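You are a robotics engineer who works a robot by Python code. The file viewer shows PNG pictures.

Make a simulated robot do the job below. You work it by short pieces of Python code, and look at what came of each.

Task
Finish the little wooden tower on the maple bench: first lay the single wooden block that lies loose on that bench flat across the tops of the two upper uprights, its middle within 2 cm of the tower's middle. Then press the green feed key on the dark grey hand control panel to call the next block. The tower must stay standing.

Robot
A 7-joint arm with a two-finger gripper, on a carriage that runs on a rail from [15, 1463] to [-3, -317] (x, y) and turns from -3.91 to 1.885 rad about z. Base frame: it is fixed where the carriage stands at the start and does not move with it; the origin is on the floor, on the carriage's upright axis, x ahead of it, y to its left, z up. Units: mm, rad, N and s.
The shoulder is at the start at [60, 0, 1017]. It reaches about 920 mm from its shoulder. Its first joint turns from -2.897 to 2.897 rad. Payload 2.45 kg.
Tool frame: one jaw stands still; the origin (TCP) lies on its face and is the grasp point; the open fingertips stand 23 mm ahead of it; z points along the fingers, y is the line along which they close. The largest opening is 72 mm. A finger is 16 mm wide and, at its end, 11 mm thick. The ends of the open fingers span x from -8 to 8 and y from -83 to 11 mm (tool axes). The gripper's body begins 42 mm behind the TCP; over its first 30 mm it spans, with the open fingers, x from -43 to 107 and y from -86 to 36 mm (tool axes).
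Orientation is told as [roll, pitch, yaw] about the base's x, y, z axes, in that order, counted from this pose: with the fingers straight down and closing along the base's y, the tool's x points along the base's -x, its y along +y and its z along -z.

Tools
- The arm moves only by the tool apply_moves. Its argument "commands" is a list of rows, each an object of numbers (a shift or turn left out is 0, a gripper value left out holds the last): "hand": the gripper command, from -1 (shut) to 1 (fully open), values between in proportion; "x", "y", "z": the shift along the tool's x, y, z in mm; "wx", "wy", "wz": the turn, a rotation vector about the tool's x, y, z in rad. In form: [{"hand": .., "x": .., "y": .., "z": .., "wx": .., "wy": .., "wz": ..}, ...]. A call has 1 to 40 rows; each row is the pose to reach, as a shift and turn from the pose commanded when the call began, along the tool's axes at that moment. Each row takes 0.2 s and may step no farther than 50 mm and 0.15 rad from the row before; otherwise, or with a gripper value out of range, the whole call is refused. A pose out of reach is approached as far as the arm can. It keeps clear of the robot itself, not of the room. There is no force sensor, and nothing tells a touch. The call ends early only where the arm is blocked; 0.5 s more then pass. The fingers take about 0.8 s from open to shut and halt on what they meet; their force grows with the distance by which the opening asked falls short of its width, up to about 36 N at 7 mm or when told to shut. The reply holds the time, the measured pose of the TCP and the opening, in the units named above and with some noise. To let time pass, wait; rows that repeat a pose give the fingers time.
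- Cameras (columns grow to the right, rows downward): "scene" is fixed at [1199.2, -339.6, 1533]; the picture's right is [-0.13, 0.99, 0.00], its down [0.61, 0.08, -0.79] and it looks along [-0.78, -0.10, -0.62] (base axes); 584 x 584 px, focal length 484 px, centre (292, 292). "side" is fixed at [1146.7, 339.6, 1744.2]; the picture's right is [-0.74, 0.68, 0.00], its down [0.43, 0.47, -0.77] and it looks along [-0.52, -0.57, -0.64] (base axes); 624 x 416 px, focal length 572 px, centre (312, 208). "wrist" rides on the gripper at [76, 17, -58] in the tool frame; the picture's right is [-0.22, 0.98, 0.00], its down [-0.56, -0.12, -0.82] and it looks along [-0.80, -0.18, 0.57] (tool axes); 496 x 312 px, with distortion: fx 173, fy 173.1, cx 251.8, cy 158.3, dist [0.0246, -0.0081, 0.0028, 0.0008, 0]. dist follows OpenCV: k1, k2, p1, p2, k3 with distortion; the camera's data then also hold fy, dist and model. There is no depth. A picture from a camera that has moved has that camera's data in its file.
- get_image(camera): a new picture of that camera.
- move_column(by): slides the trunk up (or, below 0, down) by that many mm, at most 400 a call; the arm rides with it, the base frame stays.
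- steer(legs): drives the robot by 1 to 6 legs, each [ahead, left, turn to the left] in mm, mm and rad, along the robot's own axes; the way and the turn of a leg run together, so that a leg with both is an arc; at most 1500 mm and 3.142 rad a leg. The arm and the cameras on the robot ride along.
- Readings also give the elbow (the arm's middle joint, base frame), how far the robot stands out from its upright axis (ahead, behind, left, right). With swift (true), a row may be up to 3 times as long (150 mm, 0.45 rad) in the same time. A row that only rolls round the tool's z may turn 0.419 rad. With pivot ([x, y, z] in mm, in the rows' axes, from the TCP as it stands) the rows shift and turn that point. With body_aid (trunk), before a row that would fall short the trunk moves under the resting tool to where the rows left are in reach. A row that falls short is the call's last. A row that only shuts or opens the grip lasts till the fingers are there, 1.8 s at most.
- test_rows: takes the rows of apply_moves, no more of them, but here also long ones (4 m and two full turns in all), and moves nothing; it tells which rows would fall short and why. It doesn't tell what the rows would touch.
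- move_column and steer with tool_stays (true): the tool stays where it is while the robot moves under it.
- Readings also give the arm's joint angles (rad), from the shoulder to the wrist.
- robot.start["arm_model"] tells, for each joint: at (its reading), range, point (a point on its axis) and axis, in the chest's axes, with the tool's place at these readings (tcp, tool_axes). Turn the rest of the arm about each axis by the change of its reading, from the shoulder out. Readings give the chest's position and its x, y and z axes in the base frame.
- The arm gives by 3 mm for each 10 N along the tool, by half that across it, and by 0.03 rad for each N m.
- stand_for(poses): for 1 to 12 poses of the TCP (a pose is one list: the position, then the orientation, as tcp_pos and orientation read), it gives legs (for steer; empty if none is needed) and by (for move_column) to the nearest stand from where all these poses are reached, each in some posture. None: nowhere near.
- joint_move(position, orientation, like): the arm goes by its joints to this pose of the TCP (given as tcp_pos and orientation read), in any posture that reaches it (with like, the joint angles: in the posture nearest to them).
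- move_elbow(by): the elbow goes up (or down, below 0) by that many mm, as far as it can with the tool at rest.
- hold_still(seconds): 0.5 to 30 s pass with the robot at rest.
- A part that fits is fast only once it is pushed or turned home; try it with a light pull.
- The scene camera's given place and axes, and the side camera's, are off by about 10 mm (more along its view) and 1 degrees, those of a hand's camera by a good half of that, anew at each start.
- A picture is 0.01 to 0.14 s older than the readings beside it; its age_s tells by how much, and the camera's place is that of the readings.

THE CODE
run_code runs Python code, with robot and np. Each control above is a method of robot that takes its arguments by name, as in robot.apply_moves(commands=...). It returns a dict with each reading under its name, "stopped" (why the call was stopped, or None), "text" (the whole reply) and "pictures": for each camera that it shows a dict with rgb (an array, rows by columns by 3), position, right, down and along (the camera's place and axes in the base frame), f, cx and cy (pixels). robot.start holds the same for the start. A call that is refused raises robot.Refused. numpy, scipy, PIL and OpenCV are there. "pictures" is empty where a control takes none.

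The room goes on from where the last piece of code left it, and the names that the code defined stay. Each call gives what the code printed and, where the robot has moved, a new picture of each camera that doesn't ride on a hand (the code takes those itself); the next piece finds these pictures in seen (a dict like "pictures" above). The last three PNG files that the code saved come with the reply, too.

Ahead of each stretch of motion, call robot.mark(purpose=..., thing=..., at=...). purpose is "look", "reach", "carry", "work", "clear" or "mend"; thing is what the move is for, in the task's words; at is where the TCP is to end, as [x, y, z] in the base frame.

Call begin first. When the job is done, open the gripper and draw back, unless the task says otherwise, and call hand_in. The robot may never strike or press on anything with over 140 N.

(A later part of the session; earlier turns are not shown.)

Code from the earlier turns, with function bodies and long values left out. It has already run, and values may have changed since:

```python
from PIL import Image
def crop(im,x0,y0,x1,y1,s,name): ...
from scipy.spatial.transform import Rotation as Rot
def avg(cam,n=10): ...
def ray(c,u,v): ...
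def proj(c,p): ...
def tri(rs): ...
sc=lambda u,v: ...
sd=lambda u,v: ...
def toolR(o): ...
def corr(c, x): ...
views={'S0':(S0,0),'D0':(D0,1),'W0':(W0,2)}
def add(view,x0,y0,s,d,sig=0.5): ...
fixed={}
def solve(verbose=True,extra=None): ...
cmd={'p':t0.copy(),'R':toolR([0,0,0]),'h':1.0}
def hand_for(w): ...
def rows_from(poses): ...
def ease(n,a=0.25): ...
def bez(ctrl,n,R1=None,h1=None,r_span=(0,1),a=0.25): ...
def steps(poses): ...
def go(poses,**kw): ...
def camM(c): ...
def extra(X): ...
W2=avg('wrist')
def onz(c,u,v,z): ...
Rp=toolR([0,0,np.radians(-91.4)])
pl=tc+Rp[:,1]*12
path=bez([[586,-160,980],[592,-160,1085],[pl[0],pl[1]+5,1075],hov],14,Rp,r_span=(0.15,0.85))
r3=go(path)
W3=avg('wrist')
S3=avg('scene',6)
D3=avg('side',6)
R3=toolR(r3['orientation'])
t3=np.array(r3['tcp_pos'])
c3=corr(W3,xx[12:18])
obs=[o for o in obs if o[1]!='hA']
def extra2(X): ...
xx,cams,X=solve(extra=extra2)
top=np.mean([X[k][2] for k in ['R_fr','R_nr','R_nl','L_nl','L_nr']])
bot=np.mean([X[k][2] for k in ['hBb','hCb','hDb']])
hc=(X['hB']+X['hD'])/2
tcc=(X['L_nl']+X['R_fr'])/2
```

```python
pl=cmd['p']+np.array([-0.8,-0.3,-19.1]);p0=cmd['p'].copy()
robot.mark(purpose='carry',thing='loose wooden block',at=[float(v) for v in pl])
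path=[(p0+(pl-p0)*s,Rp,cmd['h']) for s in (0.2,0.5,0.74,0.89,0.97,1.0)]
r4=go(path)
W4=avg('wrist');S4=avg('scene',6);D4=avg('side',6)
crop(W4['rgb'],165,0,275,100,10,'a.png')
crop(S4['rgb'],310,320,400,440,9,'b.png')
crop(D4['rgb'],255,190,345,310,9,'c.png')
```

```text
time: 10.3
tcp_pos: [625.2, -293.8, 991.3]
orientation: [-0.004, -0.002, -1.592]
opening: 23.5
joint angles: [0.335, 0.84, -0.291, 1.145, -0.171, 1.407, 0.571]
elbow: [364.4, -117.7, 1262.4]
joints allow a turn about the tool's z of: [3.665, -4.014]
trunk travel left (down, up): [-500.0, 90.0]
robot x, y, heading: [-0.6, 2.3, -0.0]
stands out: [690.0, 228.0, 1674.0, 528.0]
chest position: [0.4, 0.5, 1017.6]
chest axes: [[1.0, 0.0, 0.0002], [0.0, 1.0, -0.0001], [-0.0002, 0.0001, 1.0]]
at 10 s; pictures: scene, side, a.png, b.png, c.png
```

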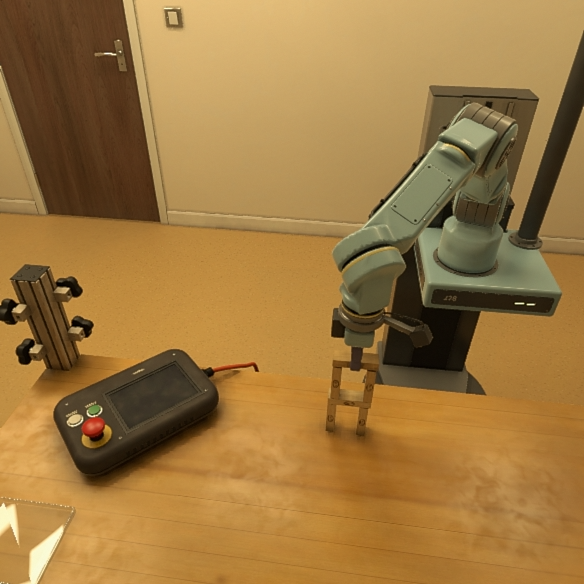

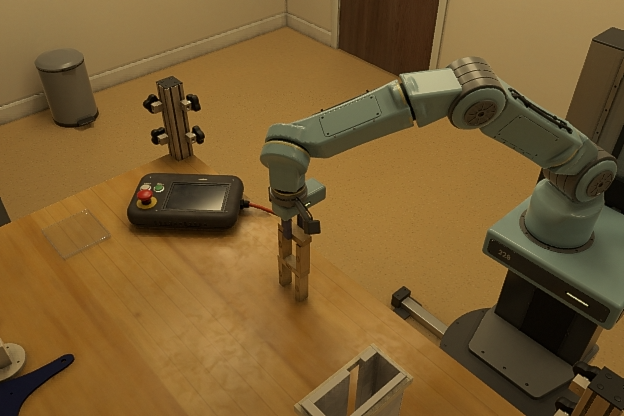

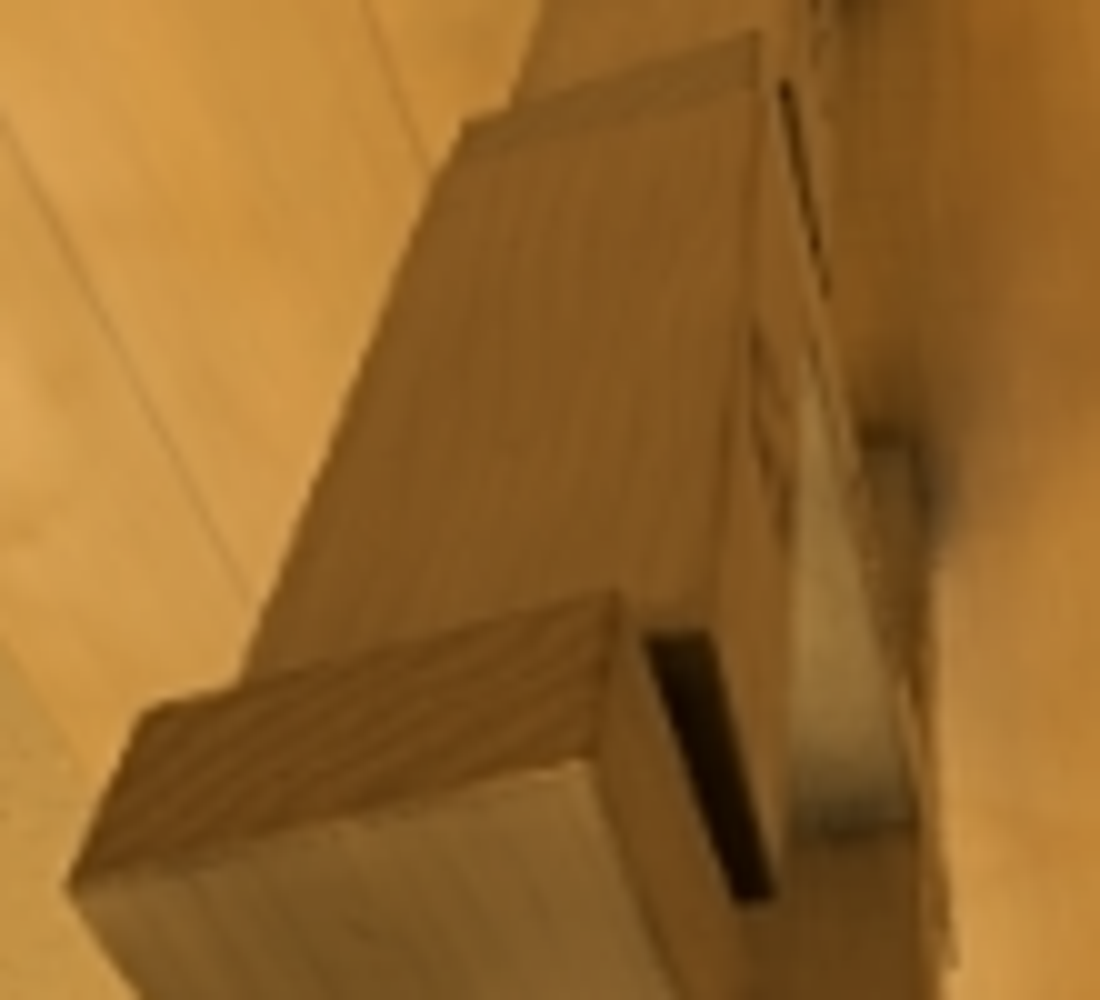

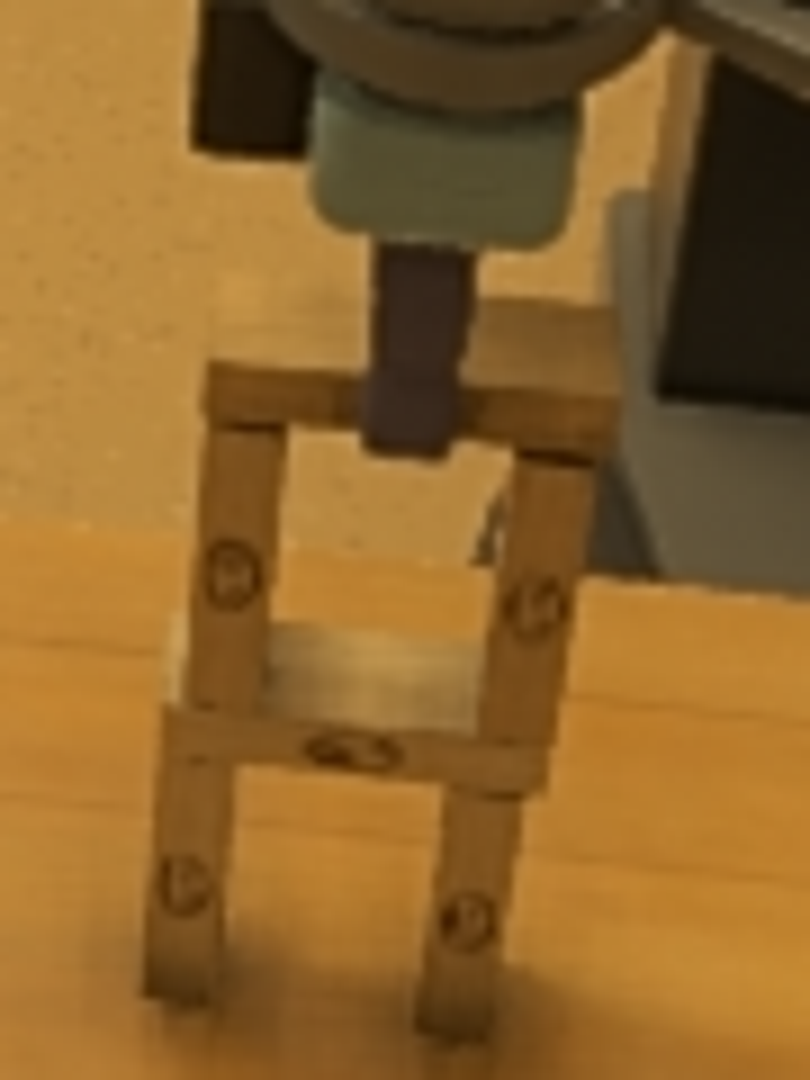

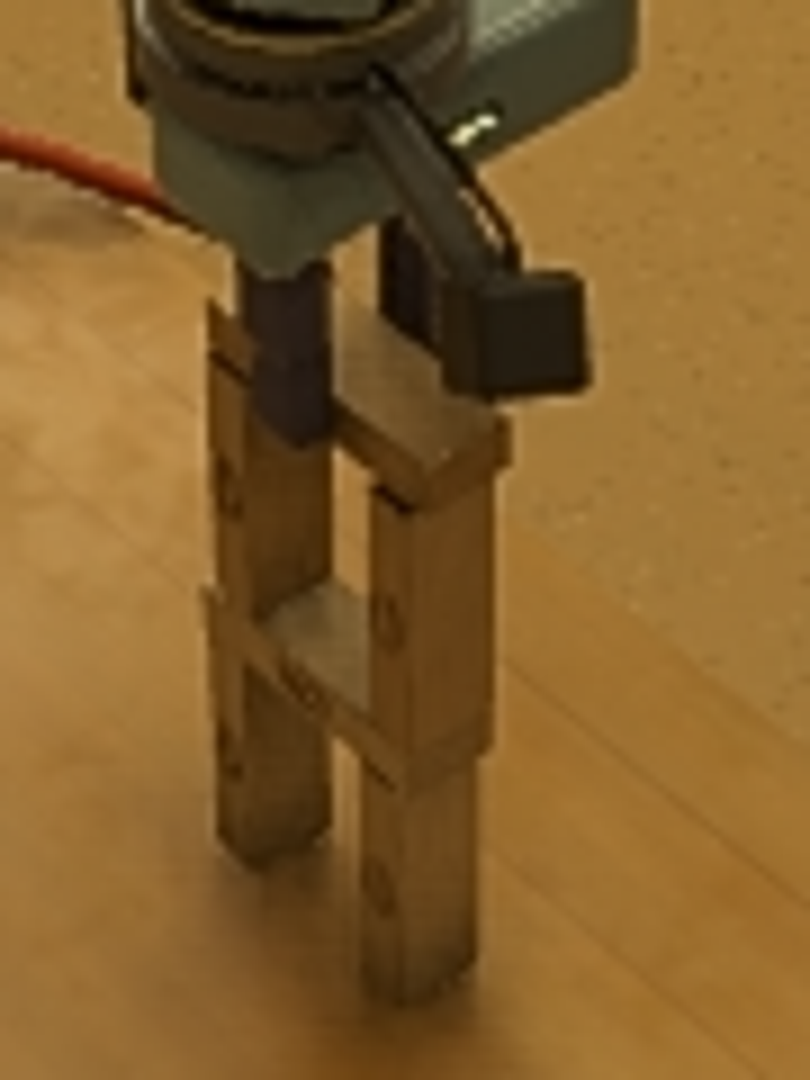

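```python
p0=cmd['p'].copy();ey=Rp[:,1]
end=p0+ey*6+[0,0,75]
robot.mark(purpose='clear',thing='loose wooden block',at=[float(v) for v in end])
h=hand_for(42)
path=[(p0,Rp,h)]+[(p0+ey*a+[0,0,b],Rp,h) for a,b in [(2,0.3),(4.5,4),(6,14),(6,32),(6,53),(6,69),(6,75)]]
r5=go(path)
W5=avg('wrist');S5=avg('scene',6);D5=avg('side',6)
Image.fromarray(W5['rgb']).resize((496*3,312*3),Image.BICUBIC).save('a.png')
crop(S5['rgb'],310,320,400,440,9,'b.png')
crop(D5['rgb'],255,190,345,310,9,'c.png')
```

```text
time: 12.6
tcp_pos: [631.5, -293.8, 1064.9]
orientation: [-0.004, -0.002, -1.592]
opening: 41.8
joint angles: [0.34, 0.812, -0.309, 0.972, -0.279, 1.663, 0.492]
elbow: [357.7, -116.6, 1269.7]
joints allow a turn about the tool's z of: [3.665, -3.84]
trunk travel left (down, up): [-500.0, 90.0]
robot x, y, heading: [-0.6, 2.3, -0.0]
stands out: [694.0, 228.0, 1674.0, 528.0]
chest position: [0.6, 0.4, 1017.5]
chest axes: [[1.0, 0.0, 0.0], [0.0, 1.0, 0.0], [0.0, 0.0, 1.0]]
at 13 s; pictures: scene, side, a.png, b.png, c.png
```

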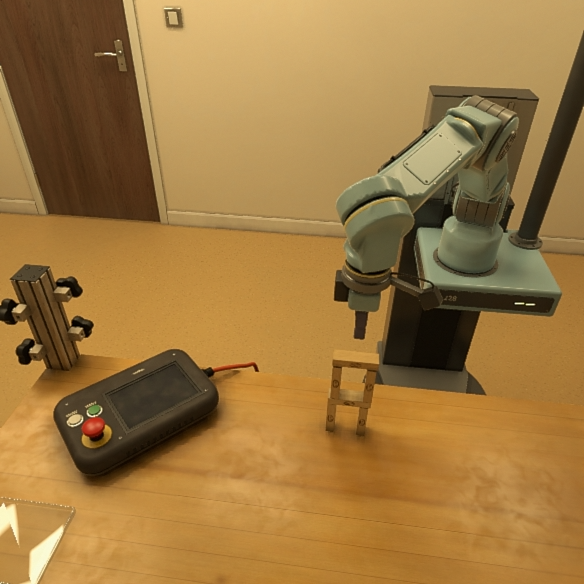

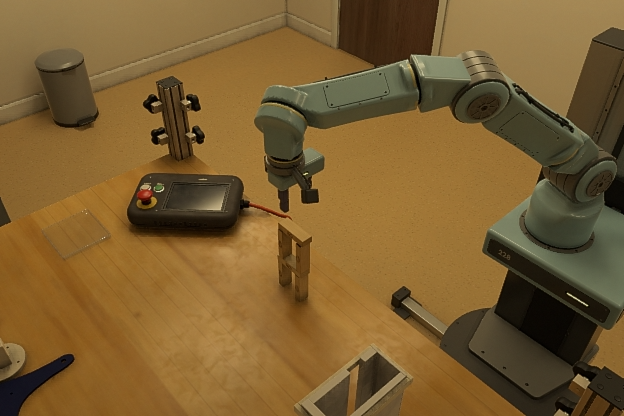

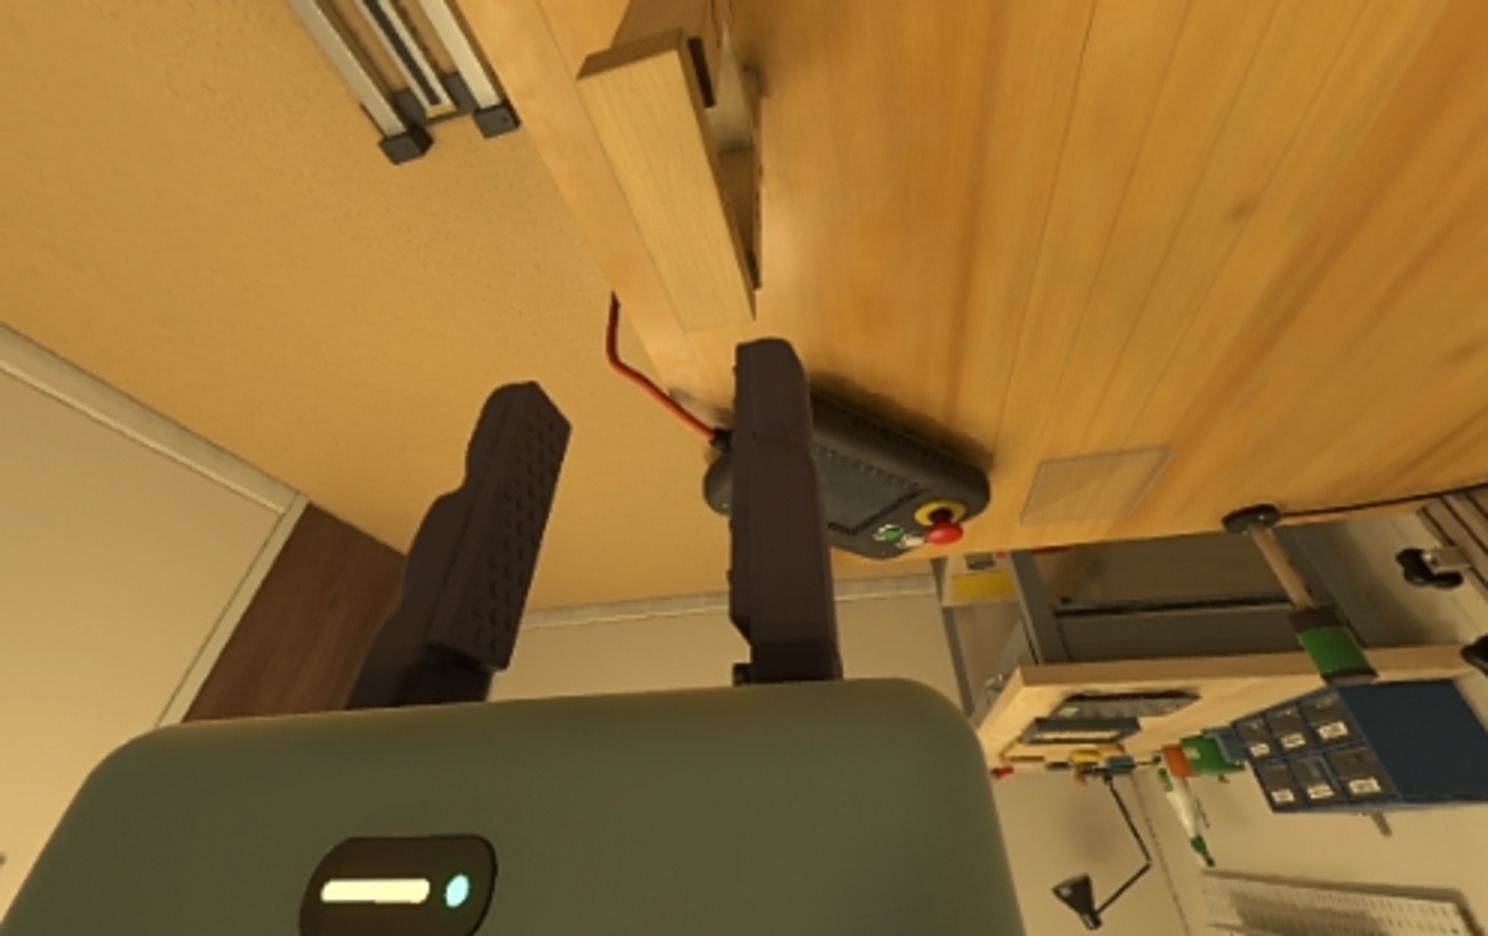

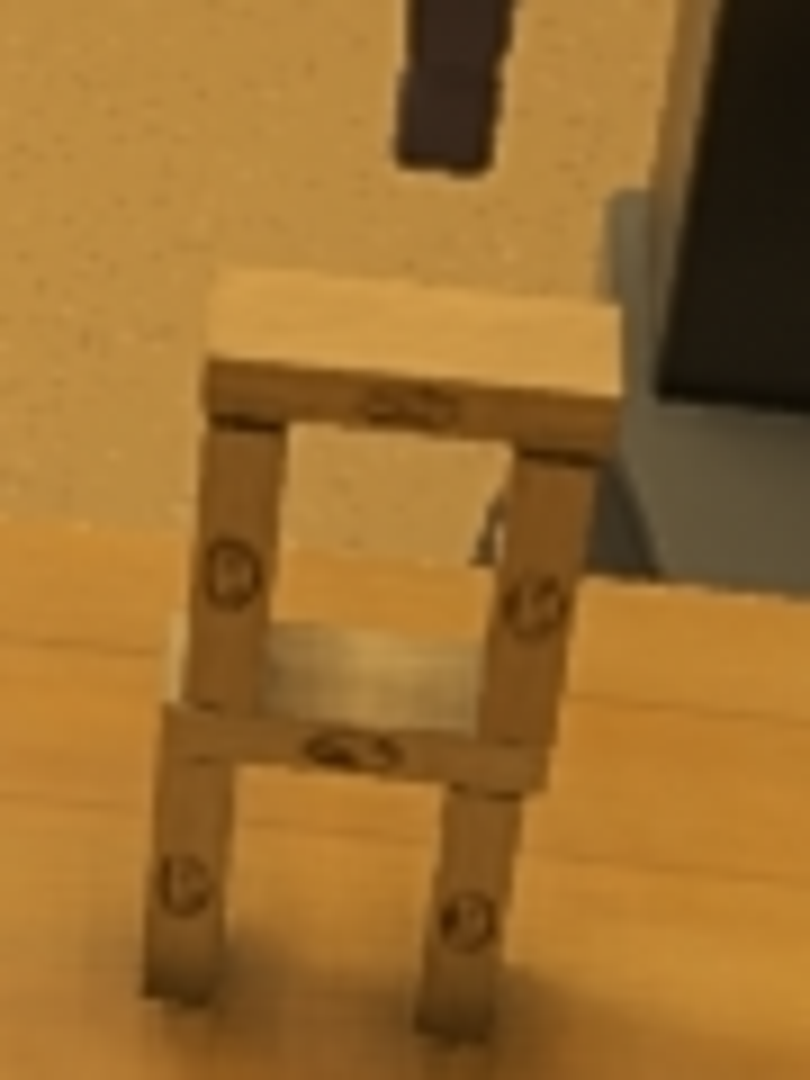

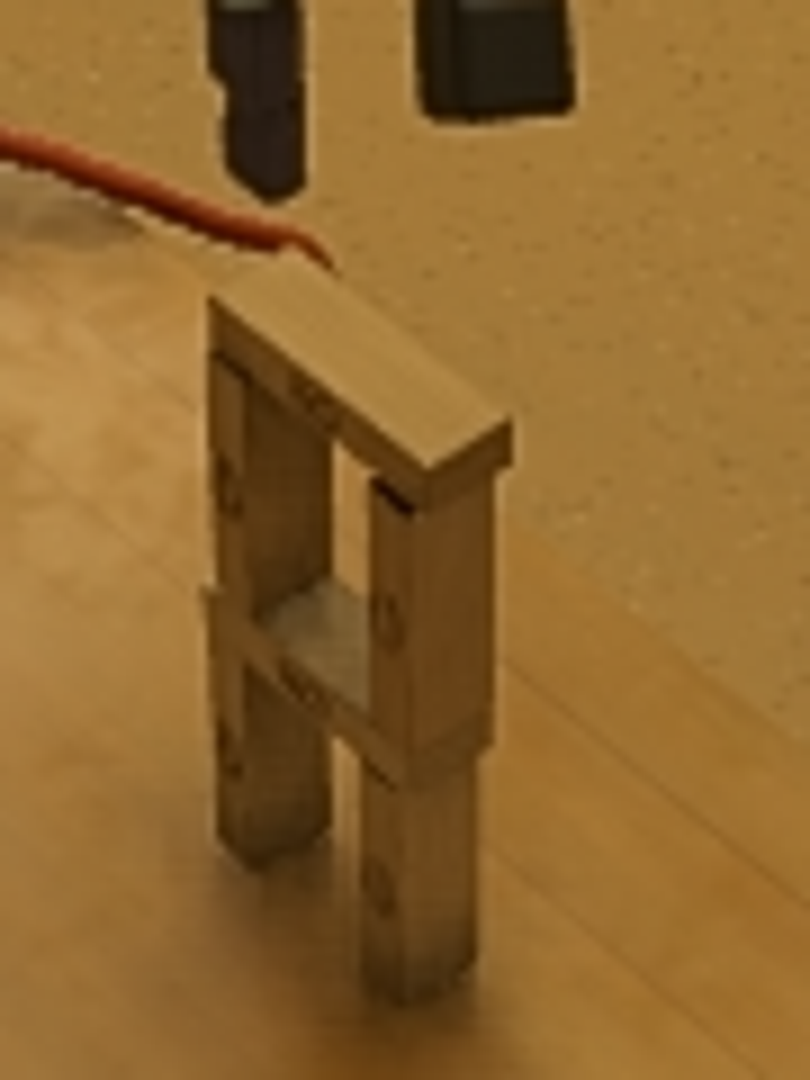

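```python
def T2(a,b): return tri([ray(cams['S0'],310+a[0]/9,320+a[1]/9),ray(cams['D0'],255+b[0]/9,190+b[1]/9)])[0]
Dn=T2((206,358),(210,298));Cn=T2((621,396),(428,473));Bn=T2((620,306),(513,418))
print(Dn.round(1),Cn.round(1),Bn.round(1),'middle',((Dn+Bn)/2).round(1),'tower',tcc.round(1))
def ori(R): return [float(v) for v in Rot.from_matrix(R@np.diag([-1,1,-1.])).as_euler('xyz')]
def keyR(lean,az=-35):
    a=np.radians(az);u=np.array([np.cos(a),np.sin(a),0]);ax=np.cross([0,0,-1.],u)
    return Rot.from_rotvec(ax*lean).as_matrix()@toolR([0,0,a-np.pi/2])
G=X['green'].copy()
for lean in (.25,.3,.35,.4):
    Rk=keyR(lean);tip=Rk@np.array([0,-8,23.])
    print(lean,Rk[:,2].round(2),Rk[:,1].round(2),robot.stand_for(poses=[[float(v) for v in G-tip+[0,0,dz]]+ori(Rk) for dz in (-10,40,80)])['text'])
```

```text
[ 623.3 -329.5  977.5] [ 624.6 -255.6  978.1] [ 600.6 -255.4  978.2] middle [ 612.  -292.4  977.9] tower [ 614.9 -292.9  963.9]
0.25 [ 0.2  -0.14 -0.97] [ 0.79 -0.56  0.25] legs: None
by: None
0.3 [ 0.24 -0.17 -0.96] [ 0.78 -0.55  0.3 ] legs: [[-3.3, -314.1, 0.0], [0.0, 0.0, -0.524]]
by: 0.0
0.35 [ 0.28 -0.2  -0.94] [ 0.77 -0.54  0.34] legs: [[-3.3, -314.1, 0.0]]
by: 0.0
0.4 [ 0.32 -0.22 -0.92] [ 0.75 -0.53  0.39] legs: [[-3.3, -314.1, 0.0]]
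by: 0.0
at 13 s; pictures: scene, side
```

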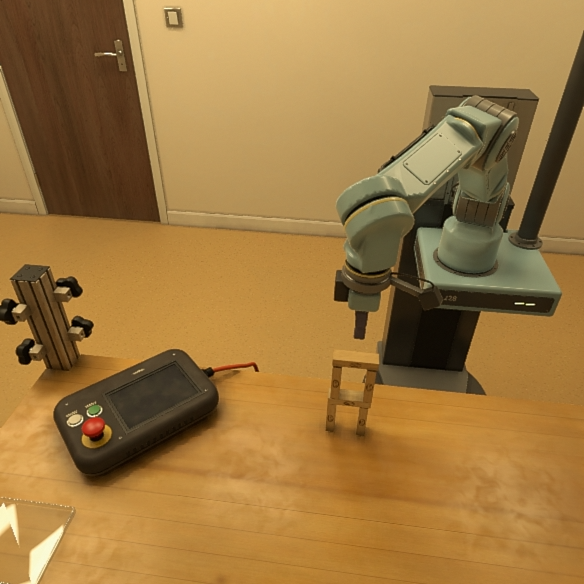

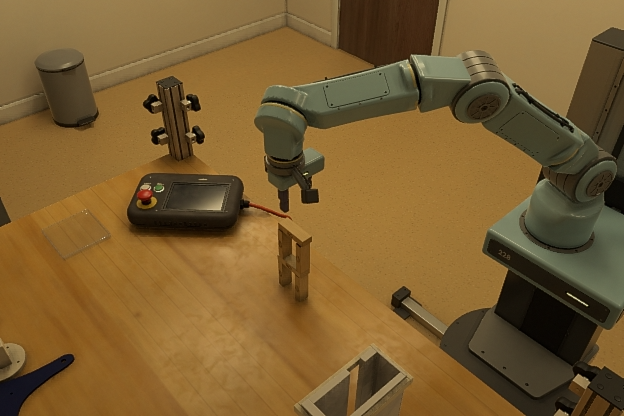

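```python
Rk=keyR(0.37);tip=Rk@np.array([0,-8,23.])
robot.mark(purpose='reach',thing='green feed key',at=[float(v) for v in G-tip+[0,0,30]])
r6=robot.steer(legs=[[-3.3,-314.1,0.0]]);print(r6['text'])
W6=avg('wrist');S6=avg('scene',6);D6=avg('side',6)
Image.fromarray(W6['rgb']).resize((496*3,312*3),Image.BICUBIC).save('a.png')
c6=corr(W6,xx[12:18])
for k in ['green','red','white','s1','s2','s3','s4','logo']:print(k,(proj(c6,X[k])*3).round())
```

```text
time: 14.9
tcp_pos: [628.9, -602.1, 1065.3]
orientation: [-0.004, -0.002, -1.584]
opening: 41.8
joint angles: [0.34, 0.812, -0.309, 0.972, -0.279, 1.663, 0.494]
elbow: [355.4, -428.0, 1267.3]
trunk travel left (down, up): [-500.0, 90.0]
robot x, y, heading: [-2.4, -308.9, 0.007]
stands out: [694.0, 228.0, 1987.0, 354.0]
chest position: [-2.7, -312.2, 1017.1]
chest axes: [[1.0, 0.0072, 0.0], [-0.0072, 1.0, 0.0001], [0.0, -0.0001, 1.0]]
green [[873. 303.]]
red [[972. 268.]]
white [[913. 326.]]
s1 [[561. 215.]]
s2 [[639. -73.]]
s3 [[963. 165.]]
s4 [[864. 367.]]
logo [[693. 277.]]
at 15 s; pictures: scene, side, a.png
```

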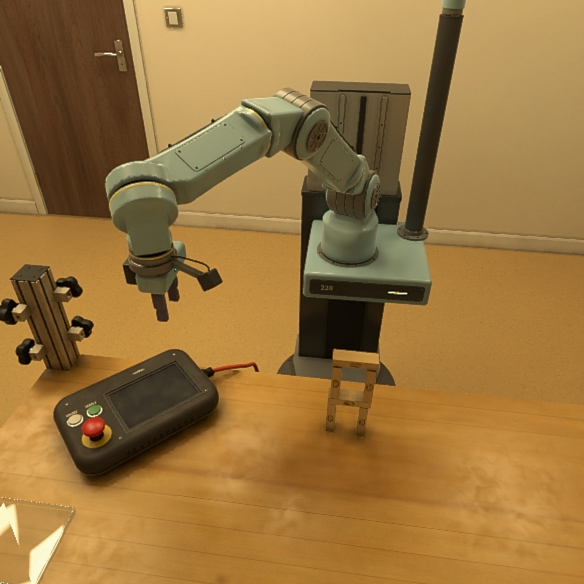

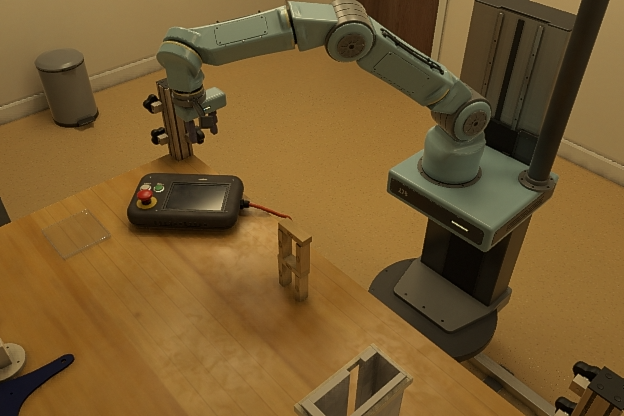

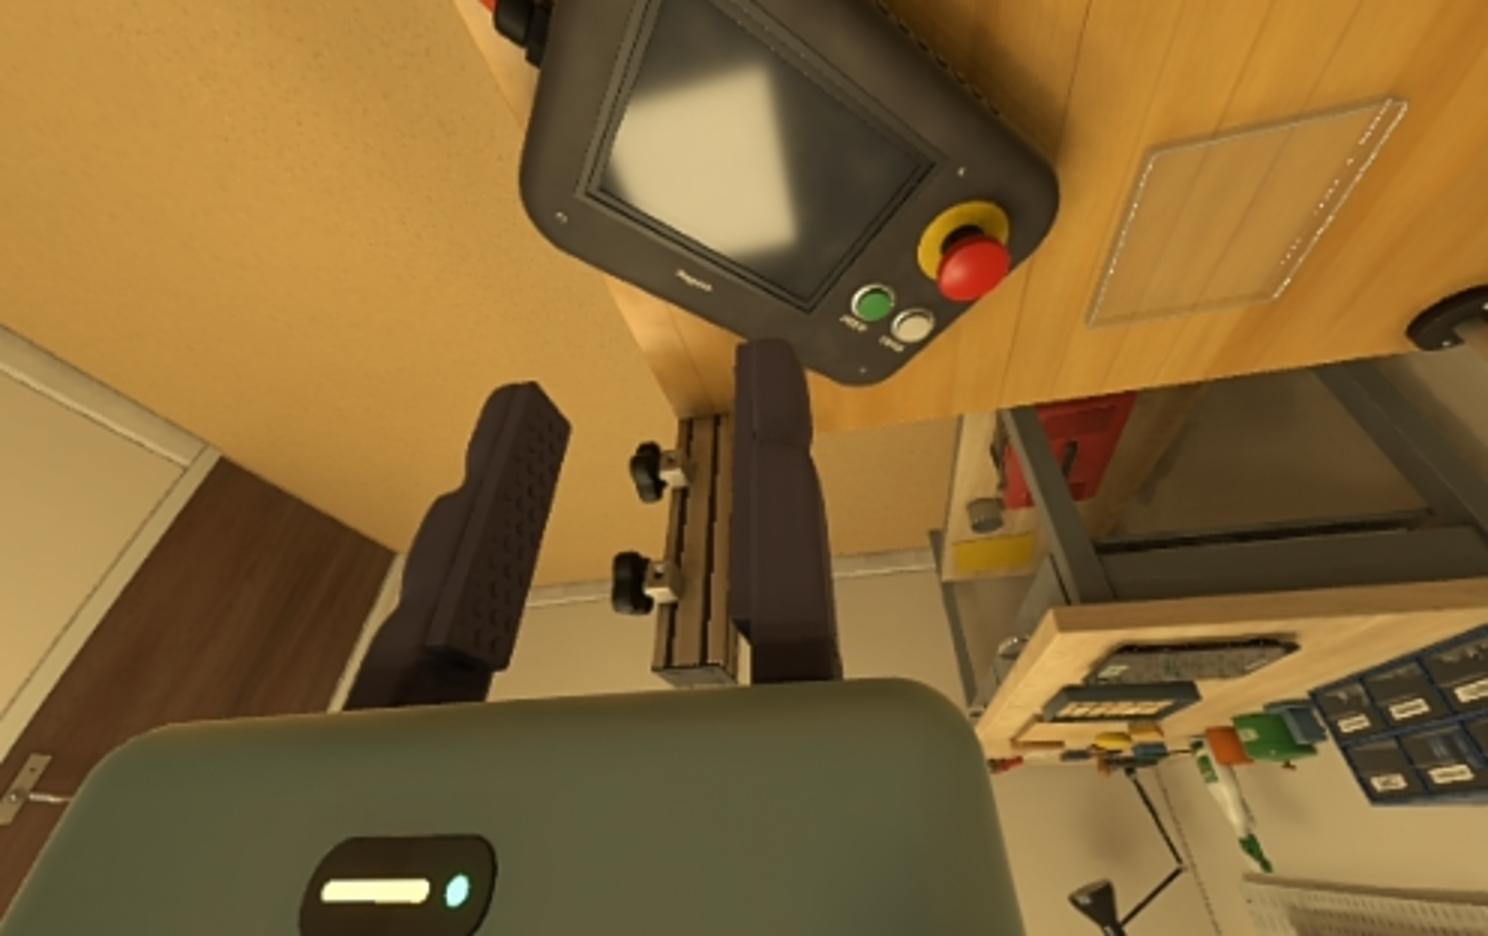

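```python
views['W6']=(W6,2)
add('W6',0,0,3,{'s1':(561,217),'s3':(962,171),'s4':(863,370),'logo':(694,281),'green':(874,304),'white':(912,326),'red':(974,269)},0.4)
xx,cams,X=solve(extra=extra2,verbose=False)
for k in ['green','red','white','s1','s2','s3','s4']:print(k,X[k].round(1),((proj(cams['W6'],X[k]))*3).round())
Rz=Rot.from_euler('z',0.0072).as_matrix()
pn=Rz@(cmd['p']-[0.6,0.4,0])+[-2.7,-312.2,-0.4];R6=toolR(r6['orientation'])
print('cmd moved',pn.round(1),'from camera',(W6['position']-R6@np.array([76,17,-58.3])).round(1),r6['tcp_pos'])
cmd['p']=pn;cmd['R']=Rz@cmd['R']
G=X['green'].copy()
hov=G-tip+[0,0,25]
path=bez([[650,-690,1040],hov+[0,0,70],hov],10,Rk,-1.0,r_span=(0,0.9),a=0.3)
print(steps(path));print(np.array([p[0] for p in path]).round())
print(robot.test_rows(commands=rows_from(path+[(hov-[0,0,35],Rk,-1)]))['text'])
crop(W6['rgb'],265,50,345,130,12,'a.png')
```

```text
green [ 671.7 -744.1  850.1] [[874. 305.]]
red [ 722.  -716.8  872.1] [[973. 269.]]
white [ 695.  -769.6  847.8] [[912. 327.]]
s1 [ 511.4 -651.1  844.7] [[561. 217.]]
s2 [ 597.2 -561.9  844.6] [[640. -68.]]
s3 [ 719.1 -677.9  844.5] [[962. 170.]]
s4 [ 661.8 -803.1  844.4] [[863. 369.]]
cmd moved [ 631.  -601.6 1065.5] from camera [ 629.2 -601.5 1066.4] [628.9, -602.1, 1065.3]
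(np.float64(30.412522309455717), 0.09898048330662364)
[[ 633. -609. 1063.]
 [ 637. -629. 1056.]
 [ 643. -654. 1043.]
 [ 650. -678. 1026.]
 [ 656. -700. 1006.]
 [ 662. -718.  982.]
 [ 667. -732.  956.]
 [ 670. -741.  928.]
 [ 671. -743.  907.]
 [ 671. -744.  899.]]
every row is in reach
at 15 s; pictures: scene, side, a.png
```

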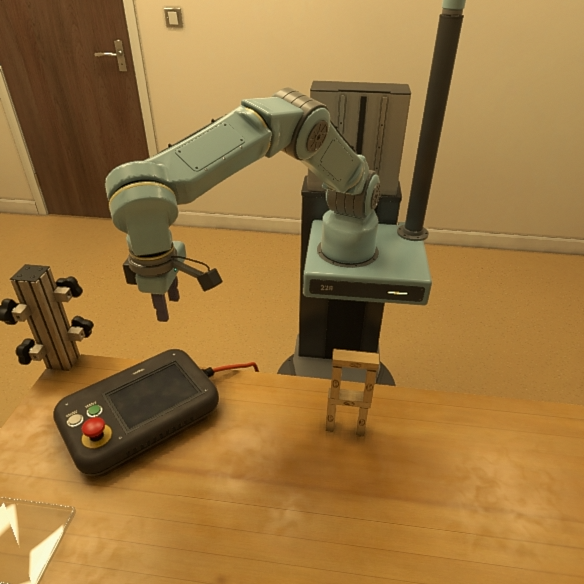

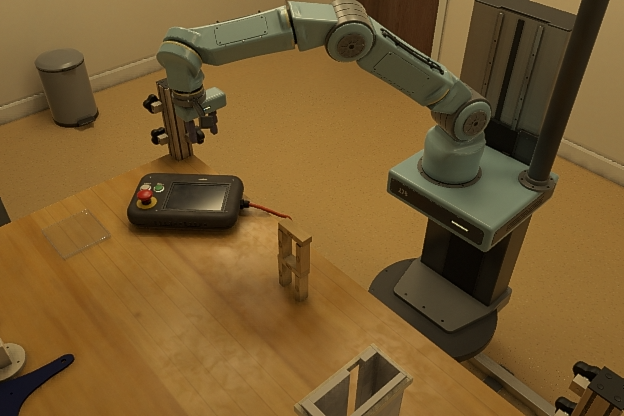

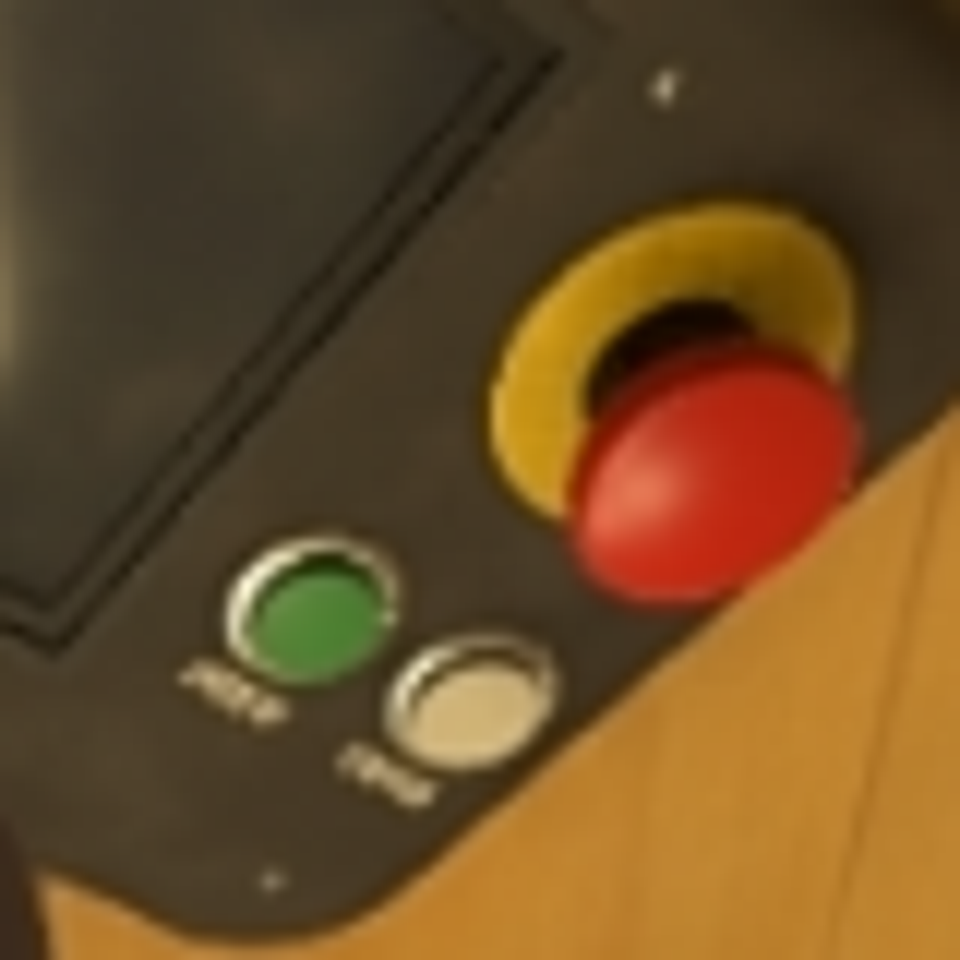

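```python
cmd['p']=np.array([630.0,-601.7,1065.7])
path=bez([[650,-690,1040],hov+[0,0,70],hov],10,Rk,-1.0,r_span=(0,0.9),a=0.3)
robot.mark(purpose='reach',thing='green feed key',at=[float(v) for v in hov])
r7=go(path)
W7=avg('wrist');S7=avg('scene',6);D7=avg('side',6)
Image.fromarray(W7['rgb']).resize((496*3,312*3),Image.BICUBIC).save('a.png')
crop(S7['rgb'],50,360,140,450,10,'b.png')
crop(D7['rgb'],120,135,210,215,10,'c.png')
c7=corr(W7,xx[12:18])
for k in ['green','red','white','s1','s2','s3','s4','logo']:print(k,(proj(c7,X[k])*3).round())
R7=toolR(r7['orientation']);t7=np.array(r7['tcp_pos'])
for q in [(8,10,23),(-8,10,23),(8,-10,23),(-8,-10,23)]:
    p=t7+R7@np.array(q);print(q,p.round(1),((proj(c7,p))*3).round(0),((proj(cams['S0'],p)-[50,360])*10).round(0),((proj(cams['D0'],p)-[120,135])*10).round(0))
```

```text
time: 17.4
tcp_pos: [670.0, -743.4, 901.1]
orientation: [0.369, -0.003, -2.176]
opening: 0.0
joint angles: [0.478, 1.1, -0.356, 0.939, 0.19, 0.92, 1.1]
elbow: [390.2, -495.2, 1169.1]
joints allow a turn about the tool's z of: [2.269, -4.712]
trunk travel left (down, up): [-500.0, 90.0]
robot x, y, heading: [-1.9, -310.2, 0.006]
stands out: [735.0, 228.0, 1988.0, 469.0]
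chest position: [-3.8, -313.4, 1017.4]
chest axes: [[1.0, 0.0072, 0.0001], [-0.0072, 1.0, 0.0], [-0.0001, 0.0, 1.0]]
green [[681. 312.]]
red [[773.  10.]]
white [[810. 278.]]
s1 [[ 15. 651.]]
s2 [[22697.  4314.]]
s3 [[ 444. -276.]]
s4 [[802. 404.]]
logo [[345. 541.]]
(8, 10, 23) [ 689.  -746.9  883.2] [[791. 339.]] [[339. 444.]] [[298. 443.]]
(-8, 10, 23) [ 679.9 -760.   883.3] [[804. 397.]] [[291. 395.]] [[303. 403.]]
(8, -10, 23) [ 673.7 -736.3  876. ] [[690. 357.]] [[448. 409.]] [[381. 460.]]
(-8, -10, 23) [ 664.6 -749.5  876.1] [[714. 411.]] [[400. 362.]] [[385. 420.]]
at 17 s; pictures: scene, side, a.png, b.png, c.png
```

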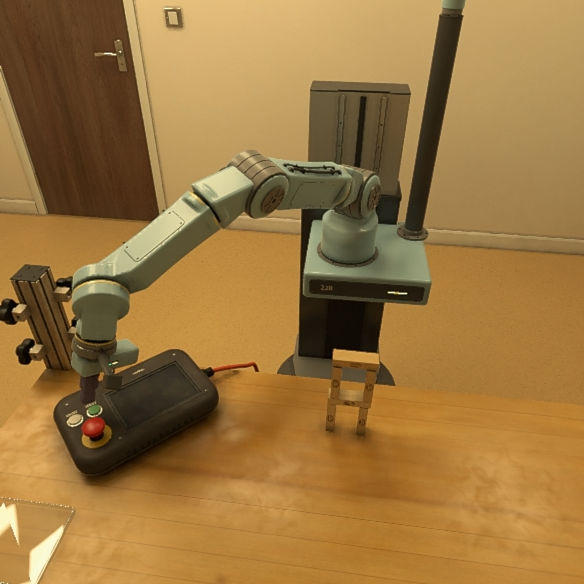

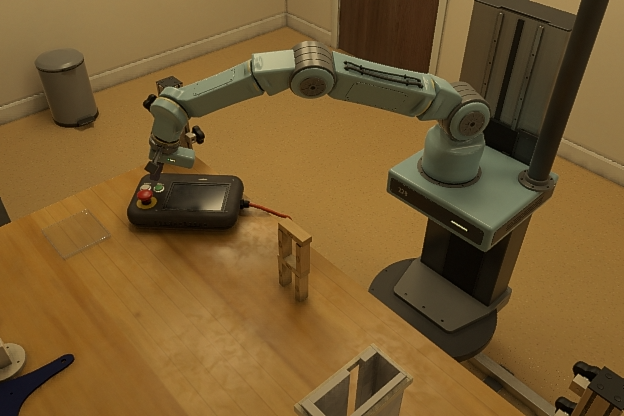

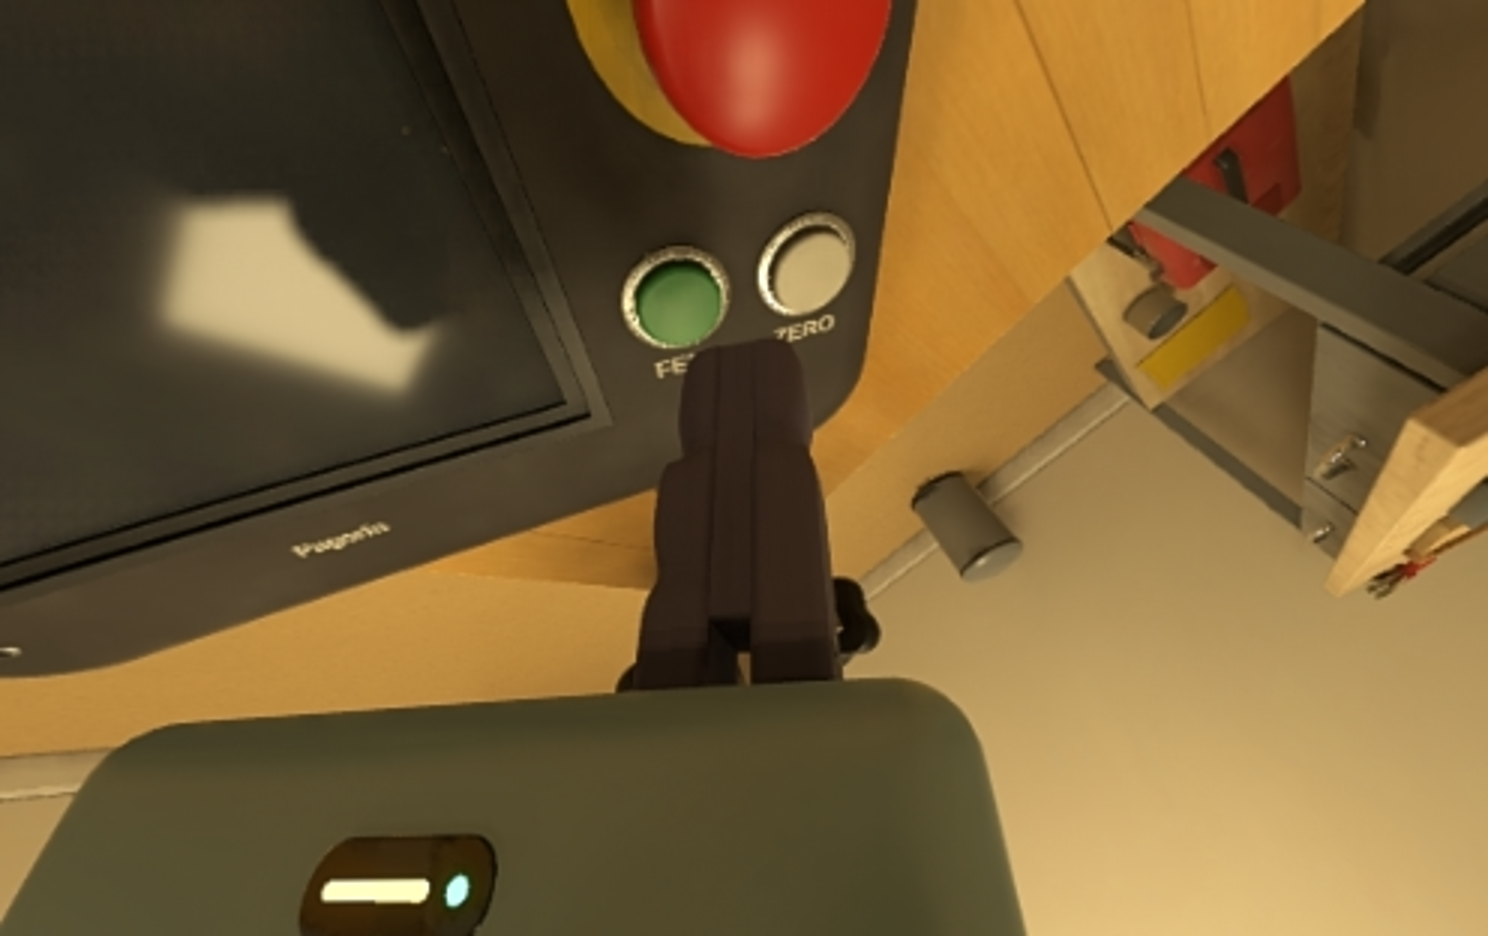

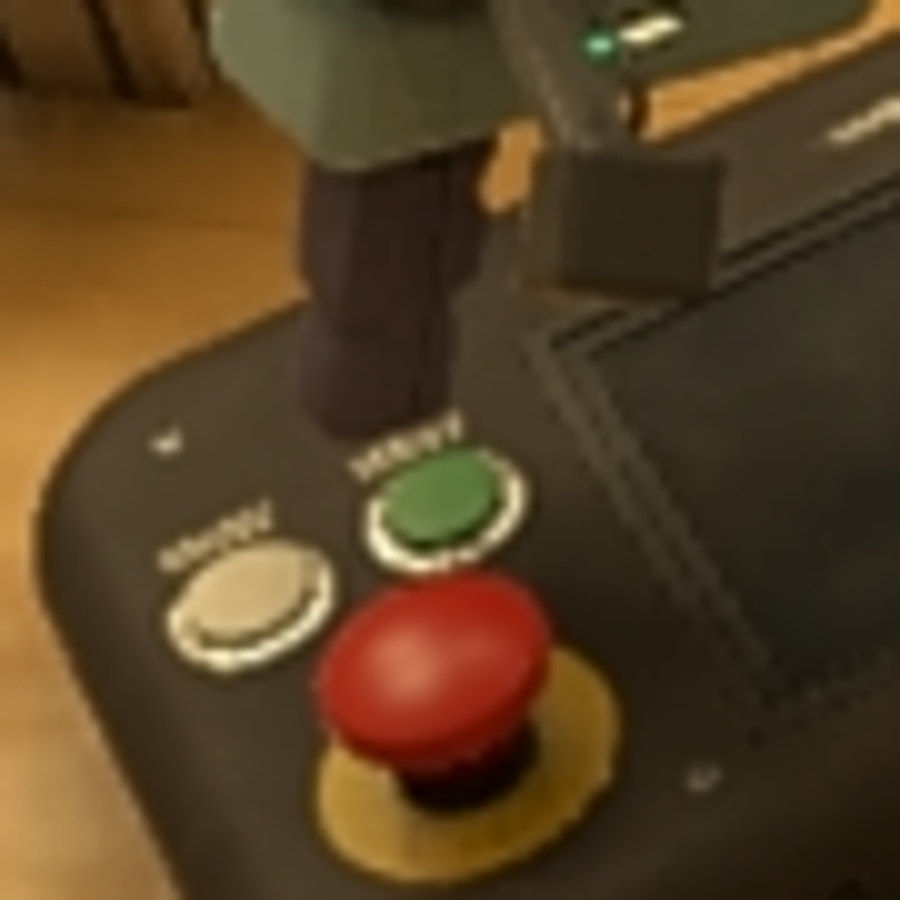

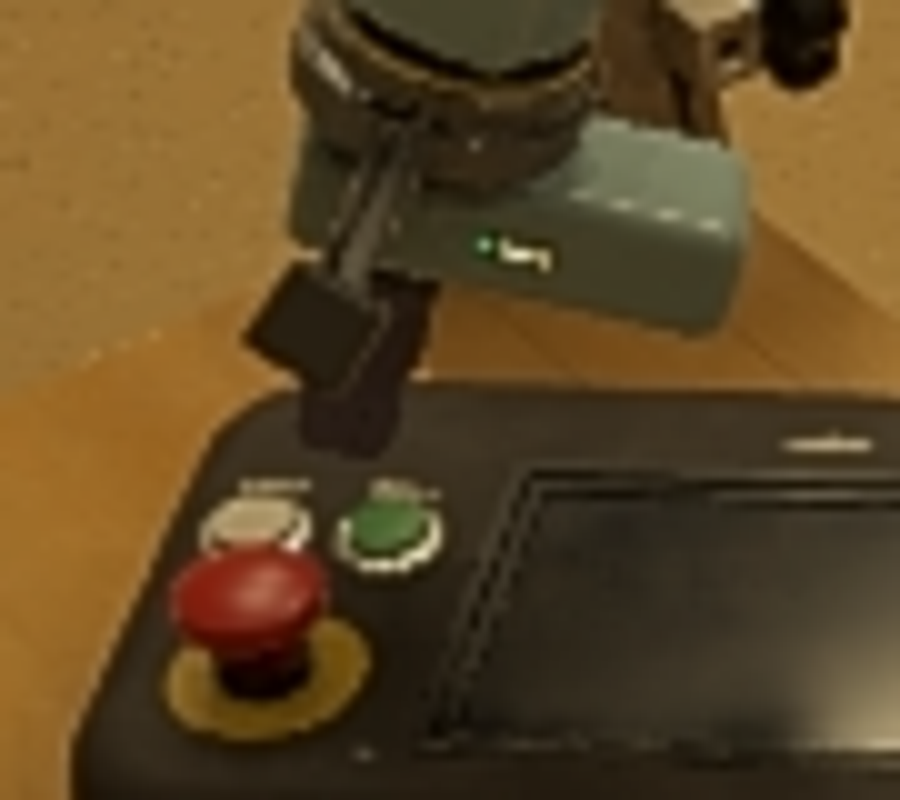

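```python
views['W7']=(W7,2)
add('W7',0,0,3,{'s1':(8,653),'logo':(341,540),'green':(680,305),'white':(811,270)},0.4)
for k,q in {'k1':(8,9,23),'k2':(8,-9,23)}.items(): fixed[k]=t7+R7@np.array(q)
add('S0',50,360,10,{'k1':(338,443),'k2':(445,410)},0.8)
add('D0',120,135,10,{'k1':(302,445),'k2':(378,460)},0.8)
xx,cams,X=solve(extra=extra2,verbose=False)
for k in ['green','red','white','s1','logo']:print(k,X[k].round(1),((proj(cams['W7'],X[k]))*3).round())
G=X['green'];low=t7+R7@np.array([0,-8,23.])
print('low edge',low.round(1),'to key',(G-low).round(1),'cam-based tcp',(W7['position']-R7@np.array([76,17,-58.3])).round(1),'cmd',cmd['p'].round(1))
for u,v in [(637,305),(723,303),(622,298),(731,296)]:print(onz(cams['W7'],u/3,v/3,G[2]).round(1))
print('key in tool via camera', (camM(cams['W7']).T@(G-cams['W7']['position'])).round(1))
```

```text
green [ 672.8 -743.   850.7] [[680. 306.]]
red [ 722.8 -716.   872.6] [[774.  -4.]]
white [ 696.3 -768.2  848.6] [[811. 270.]]
s1 [ 512.3 -650.6  845.7] [[  8. 652.]]
logo [ 569.1 -703.4  846.3] [[341. 540.]]
low edge [ 670.6 -743.9  876.8] to key [  2.2   0.9 -26.1] cam-based tcp [ 670.1 -742.6  901. ] cmd [ 671.  -743.7  899.5]
[ 668.1 -734.2  850.7]
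[ 678.5 -752.   850.7]
[ 667.9 -730.4  850.7]
[ 681.  -752.6  850.7]
key in tool via camera [-17.6 -39.5 121.1]
at 17 s; pictures: none, as the robot has not moved
```

```python
p0=cmd['p'].copy();lat=np.array([1.5,1.2,0])
end=p0+lat-[0,0,33.3]
robot.mark(purpose='work',thing='green feed key',at=[float(v) for v in end])
path=[(p0+lat*a-[0,0,b],Rk,-1.0) for a,b in [(.4,6),(.9,16),(1,24),(1,29),(1,32),(1,33.3)]]
r8=go(path)
W8=avg('wrist');S8=avg('scene',6);D8=avg('side',6)
Image.fromarray(W8['rgb']).resize((496*3,312*3),Image.BICUBIC).save('a.png')
crop(S8['rgb'],50,360,140,450,10,'b.png')
crop(D8['rgb'],120,135,210,215,10,'c.png')
print(cmd['p'])
```

```text
time: 18.8
tcp_pos: [671.9, -743.5, 872.3]
orientation: [0.374, -0.002, -2.176]
opening: 0.0
joint angles: [0.48, 1.138, -0.342, 0.948, 0.216, 0.859, 1.108]
elbow: [391.5, -498.9, 1155.9]
joints allow a turn about the tool's z of: [2.269, -4.712]
trunk travel left (down, up): [-500.0, 90.0]
robot x, y, heading: [-1.9, -310.2, 0.006]
stands out: [736.0, 228.0, 1988.0, 469.0]
chest position: [-4.3, -313.0, 1017.5]
chest axes: [[1.0, 0.0073, 0.0007], [-0.0073, 1.0, -0.0004], [-0.0007, 0.0004, 1.0]]
[ 672.45784482 -742.45429322  866.17210984]
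at 19 s; pictures: scene, side, a.png, b.png, c.png
```

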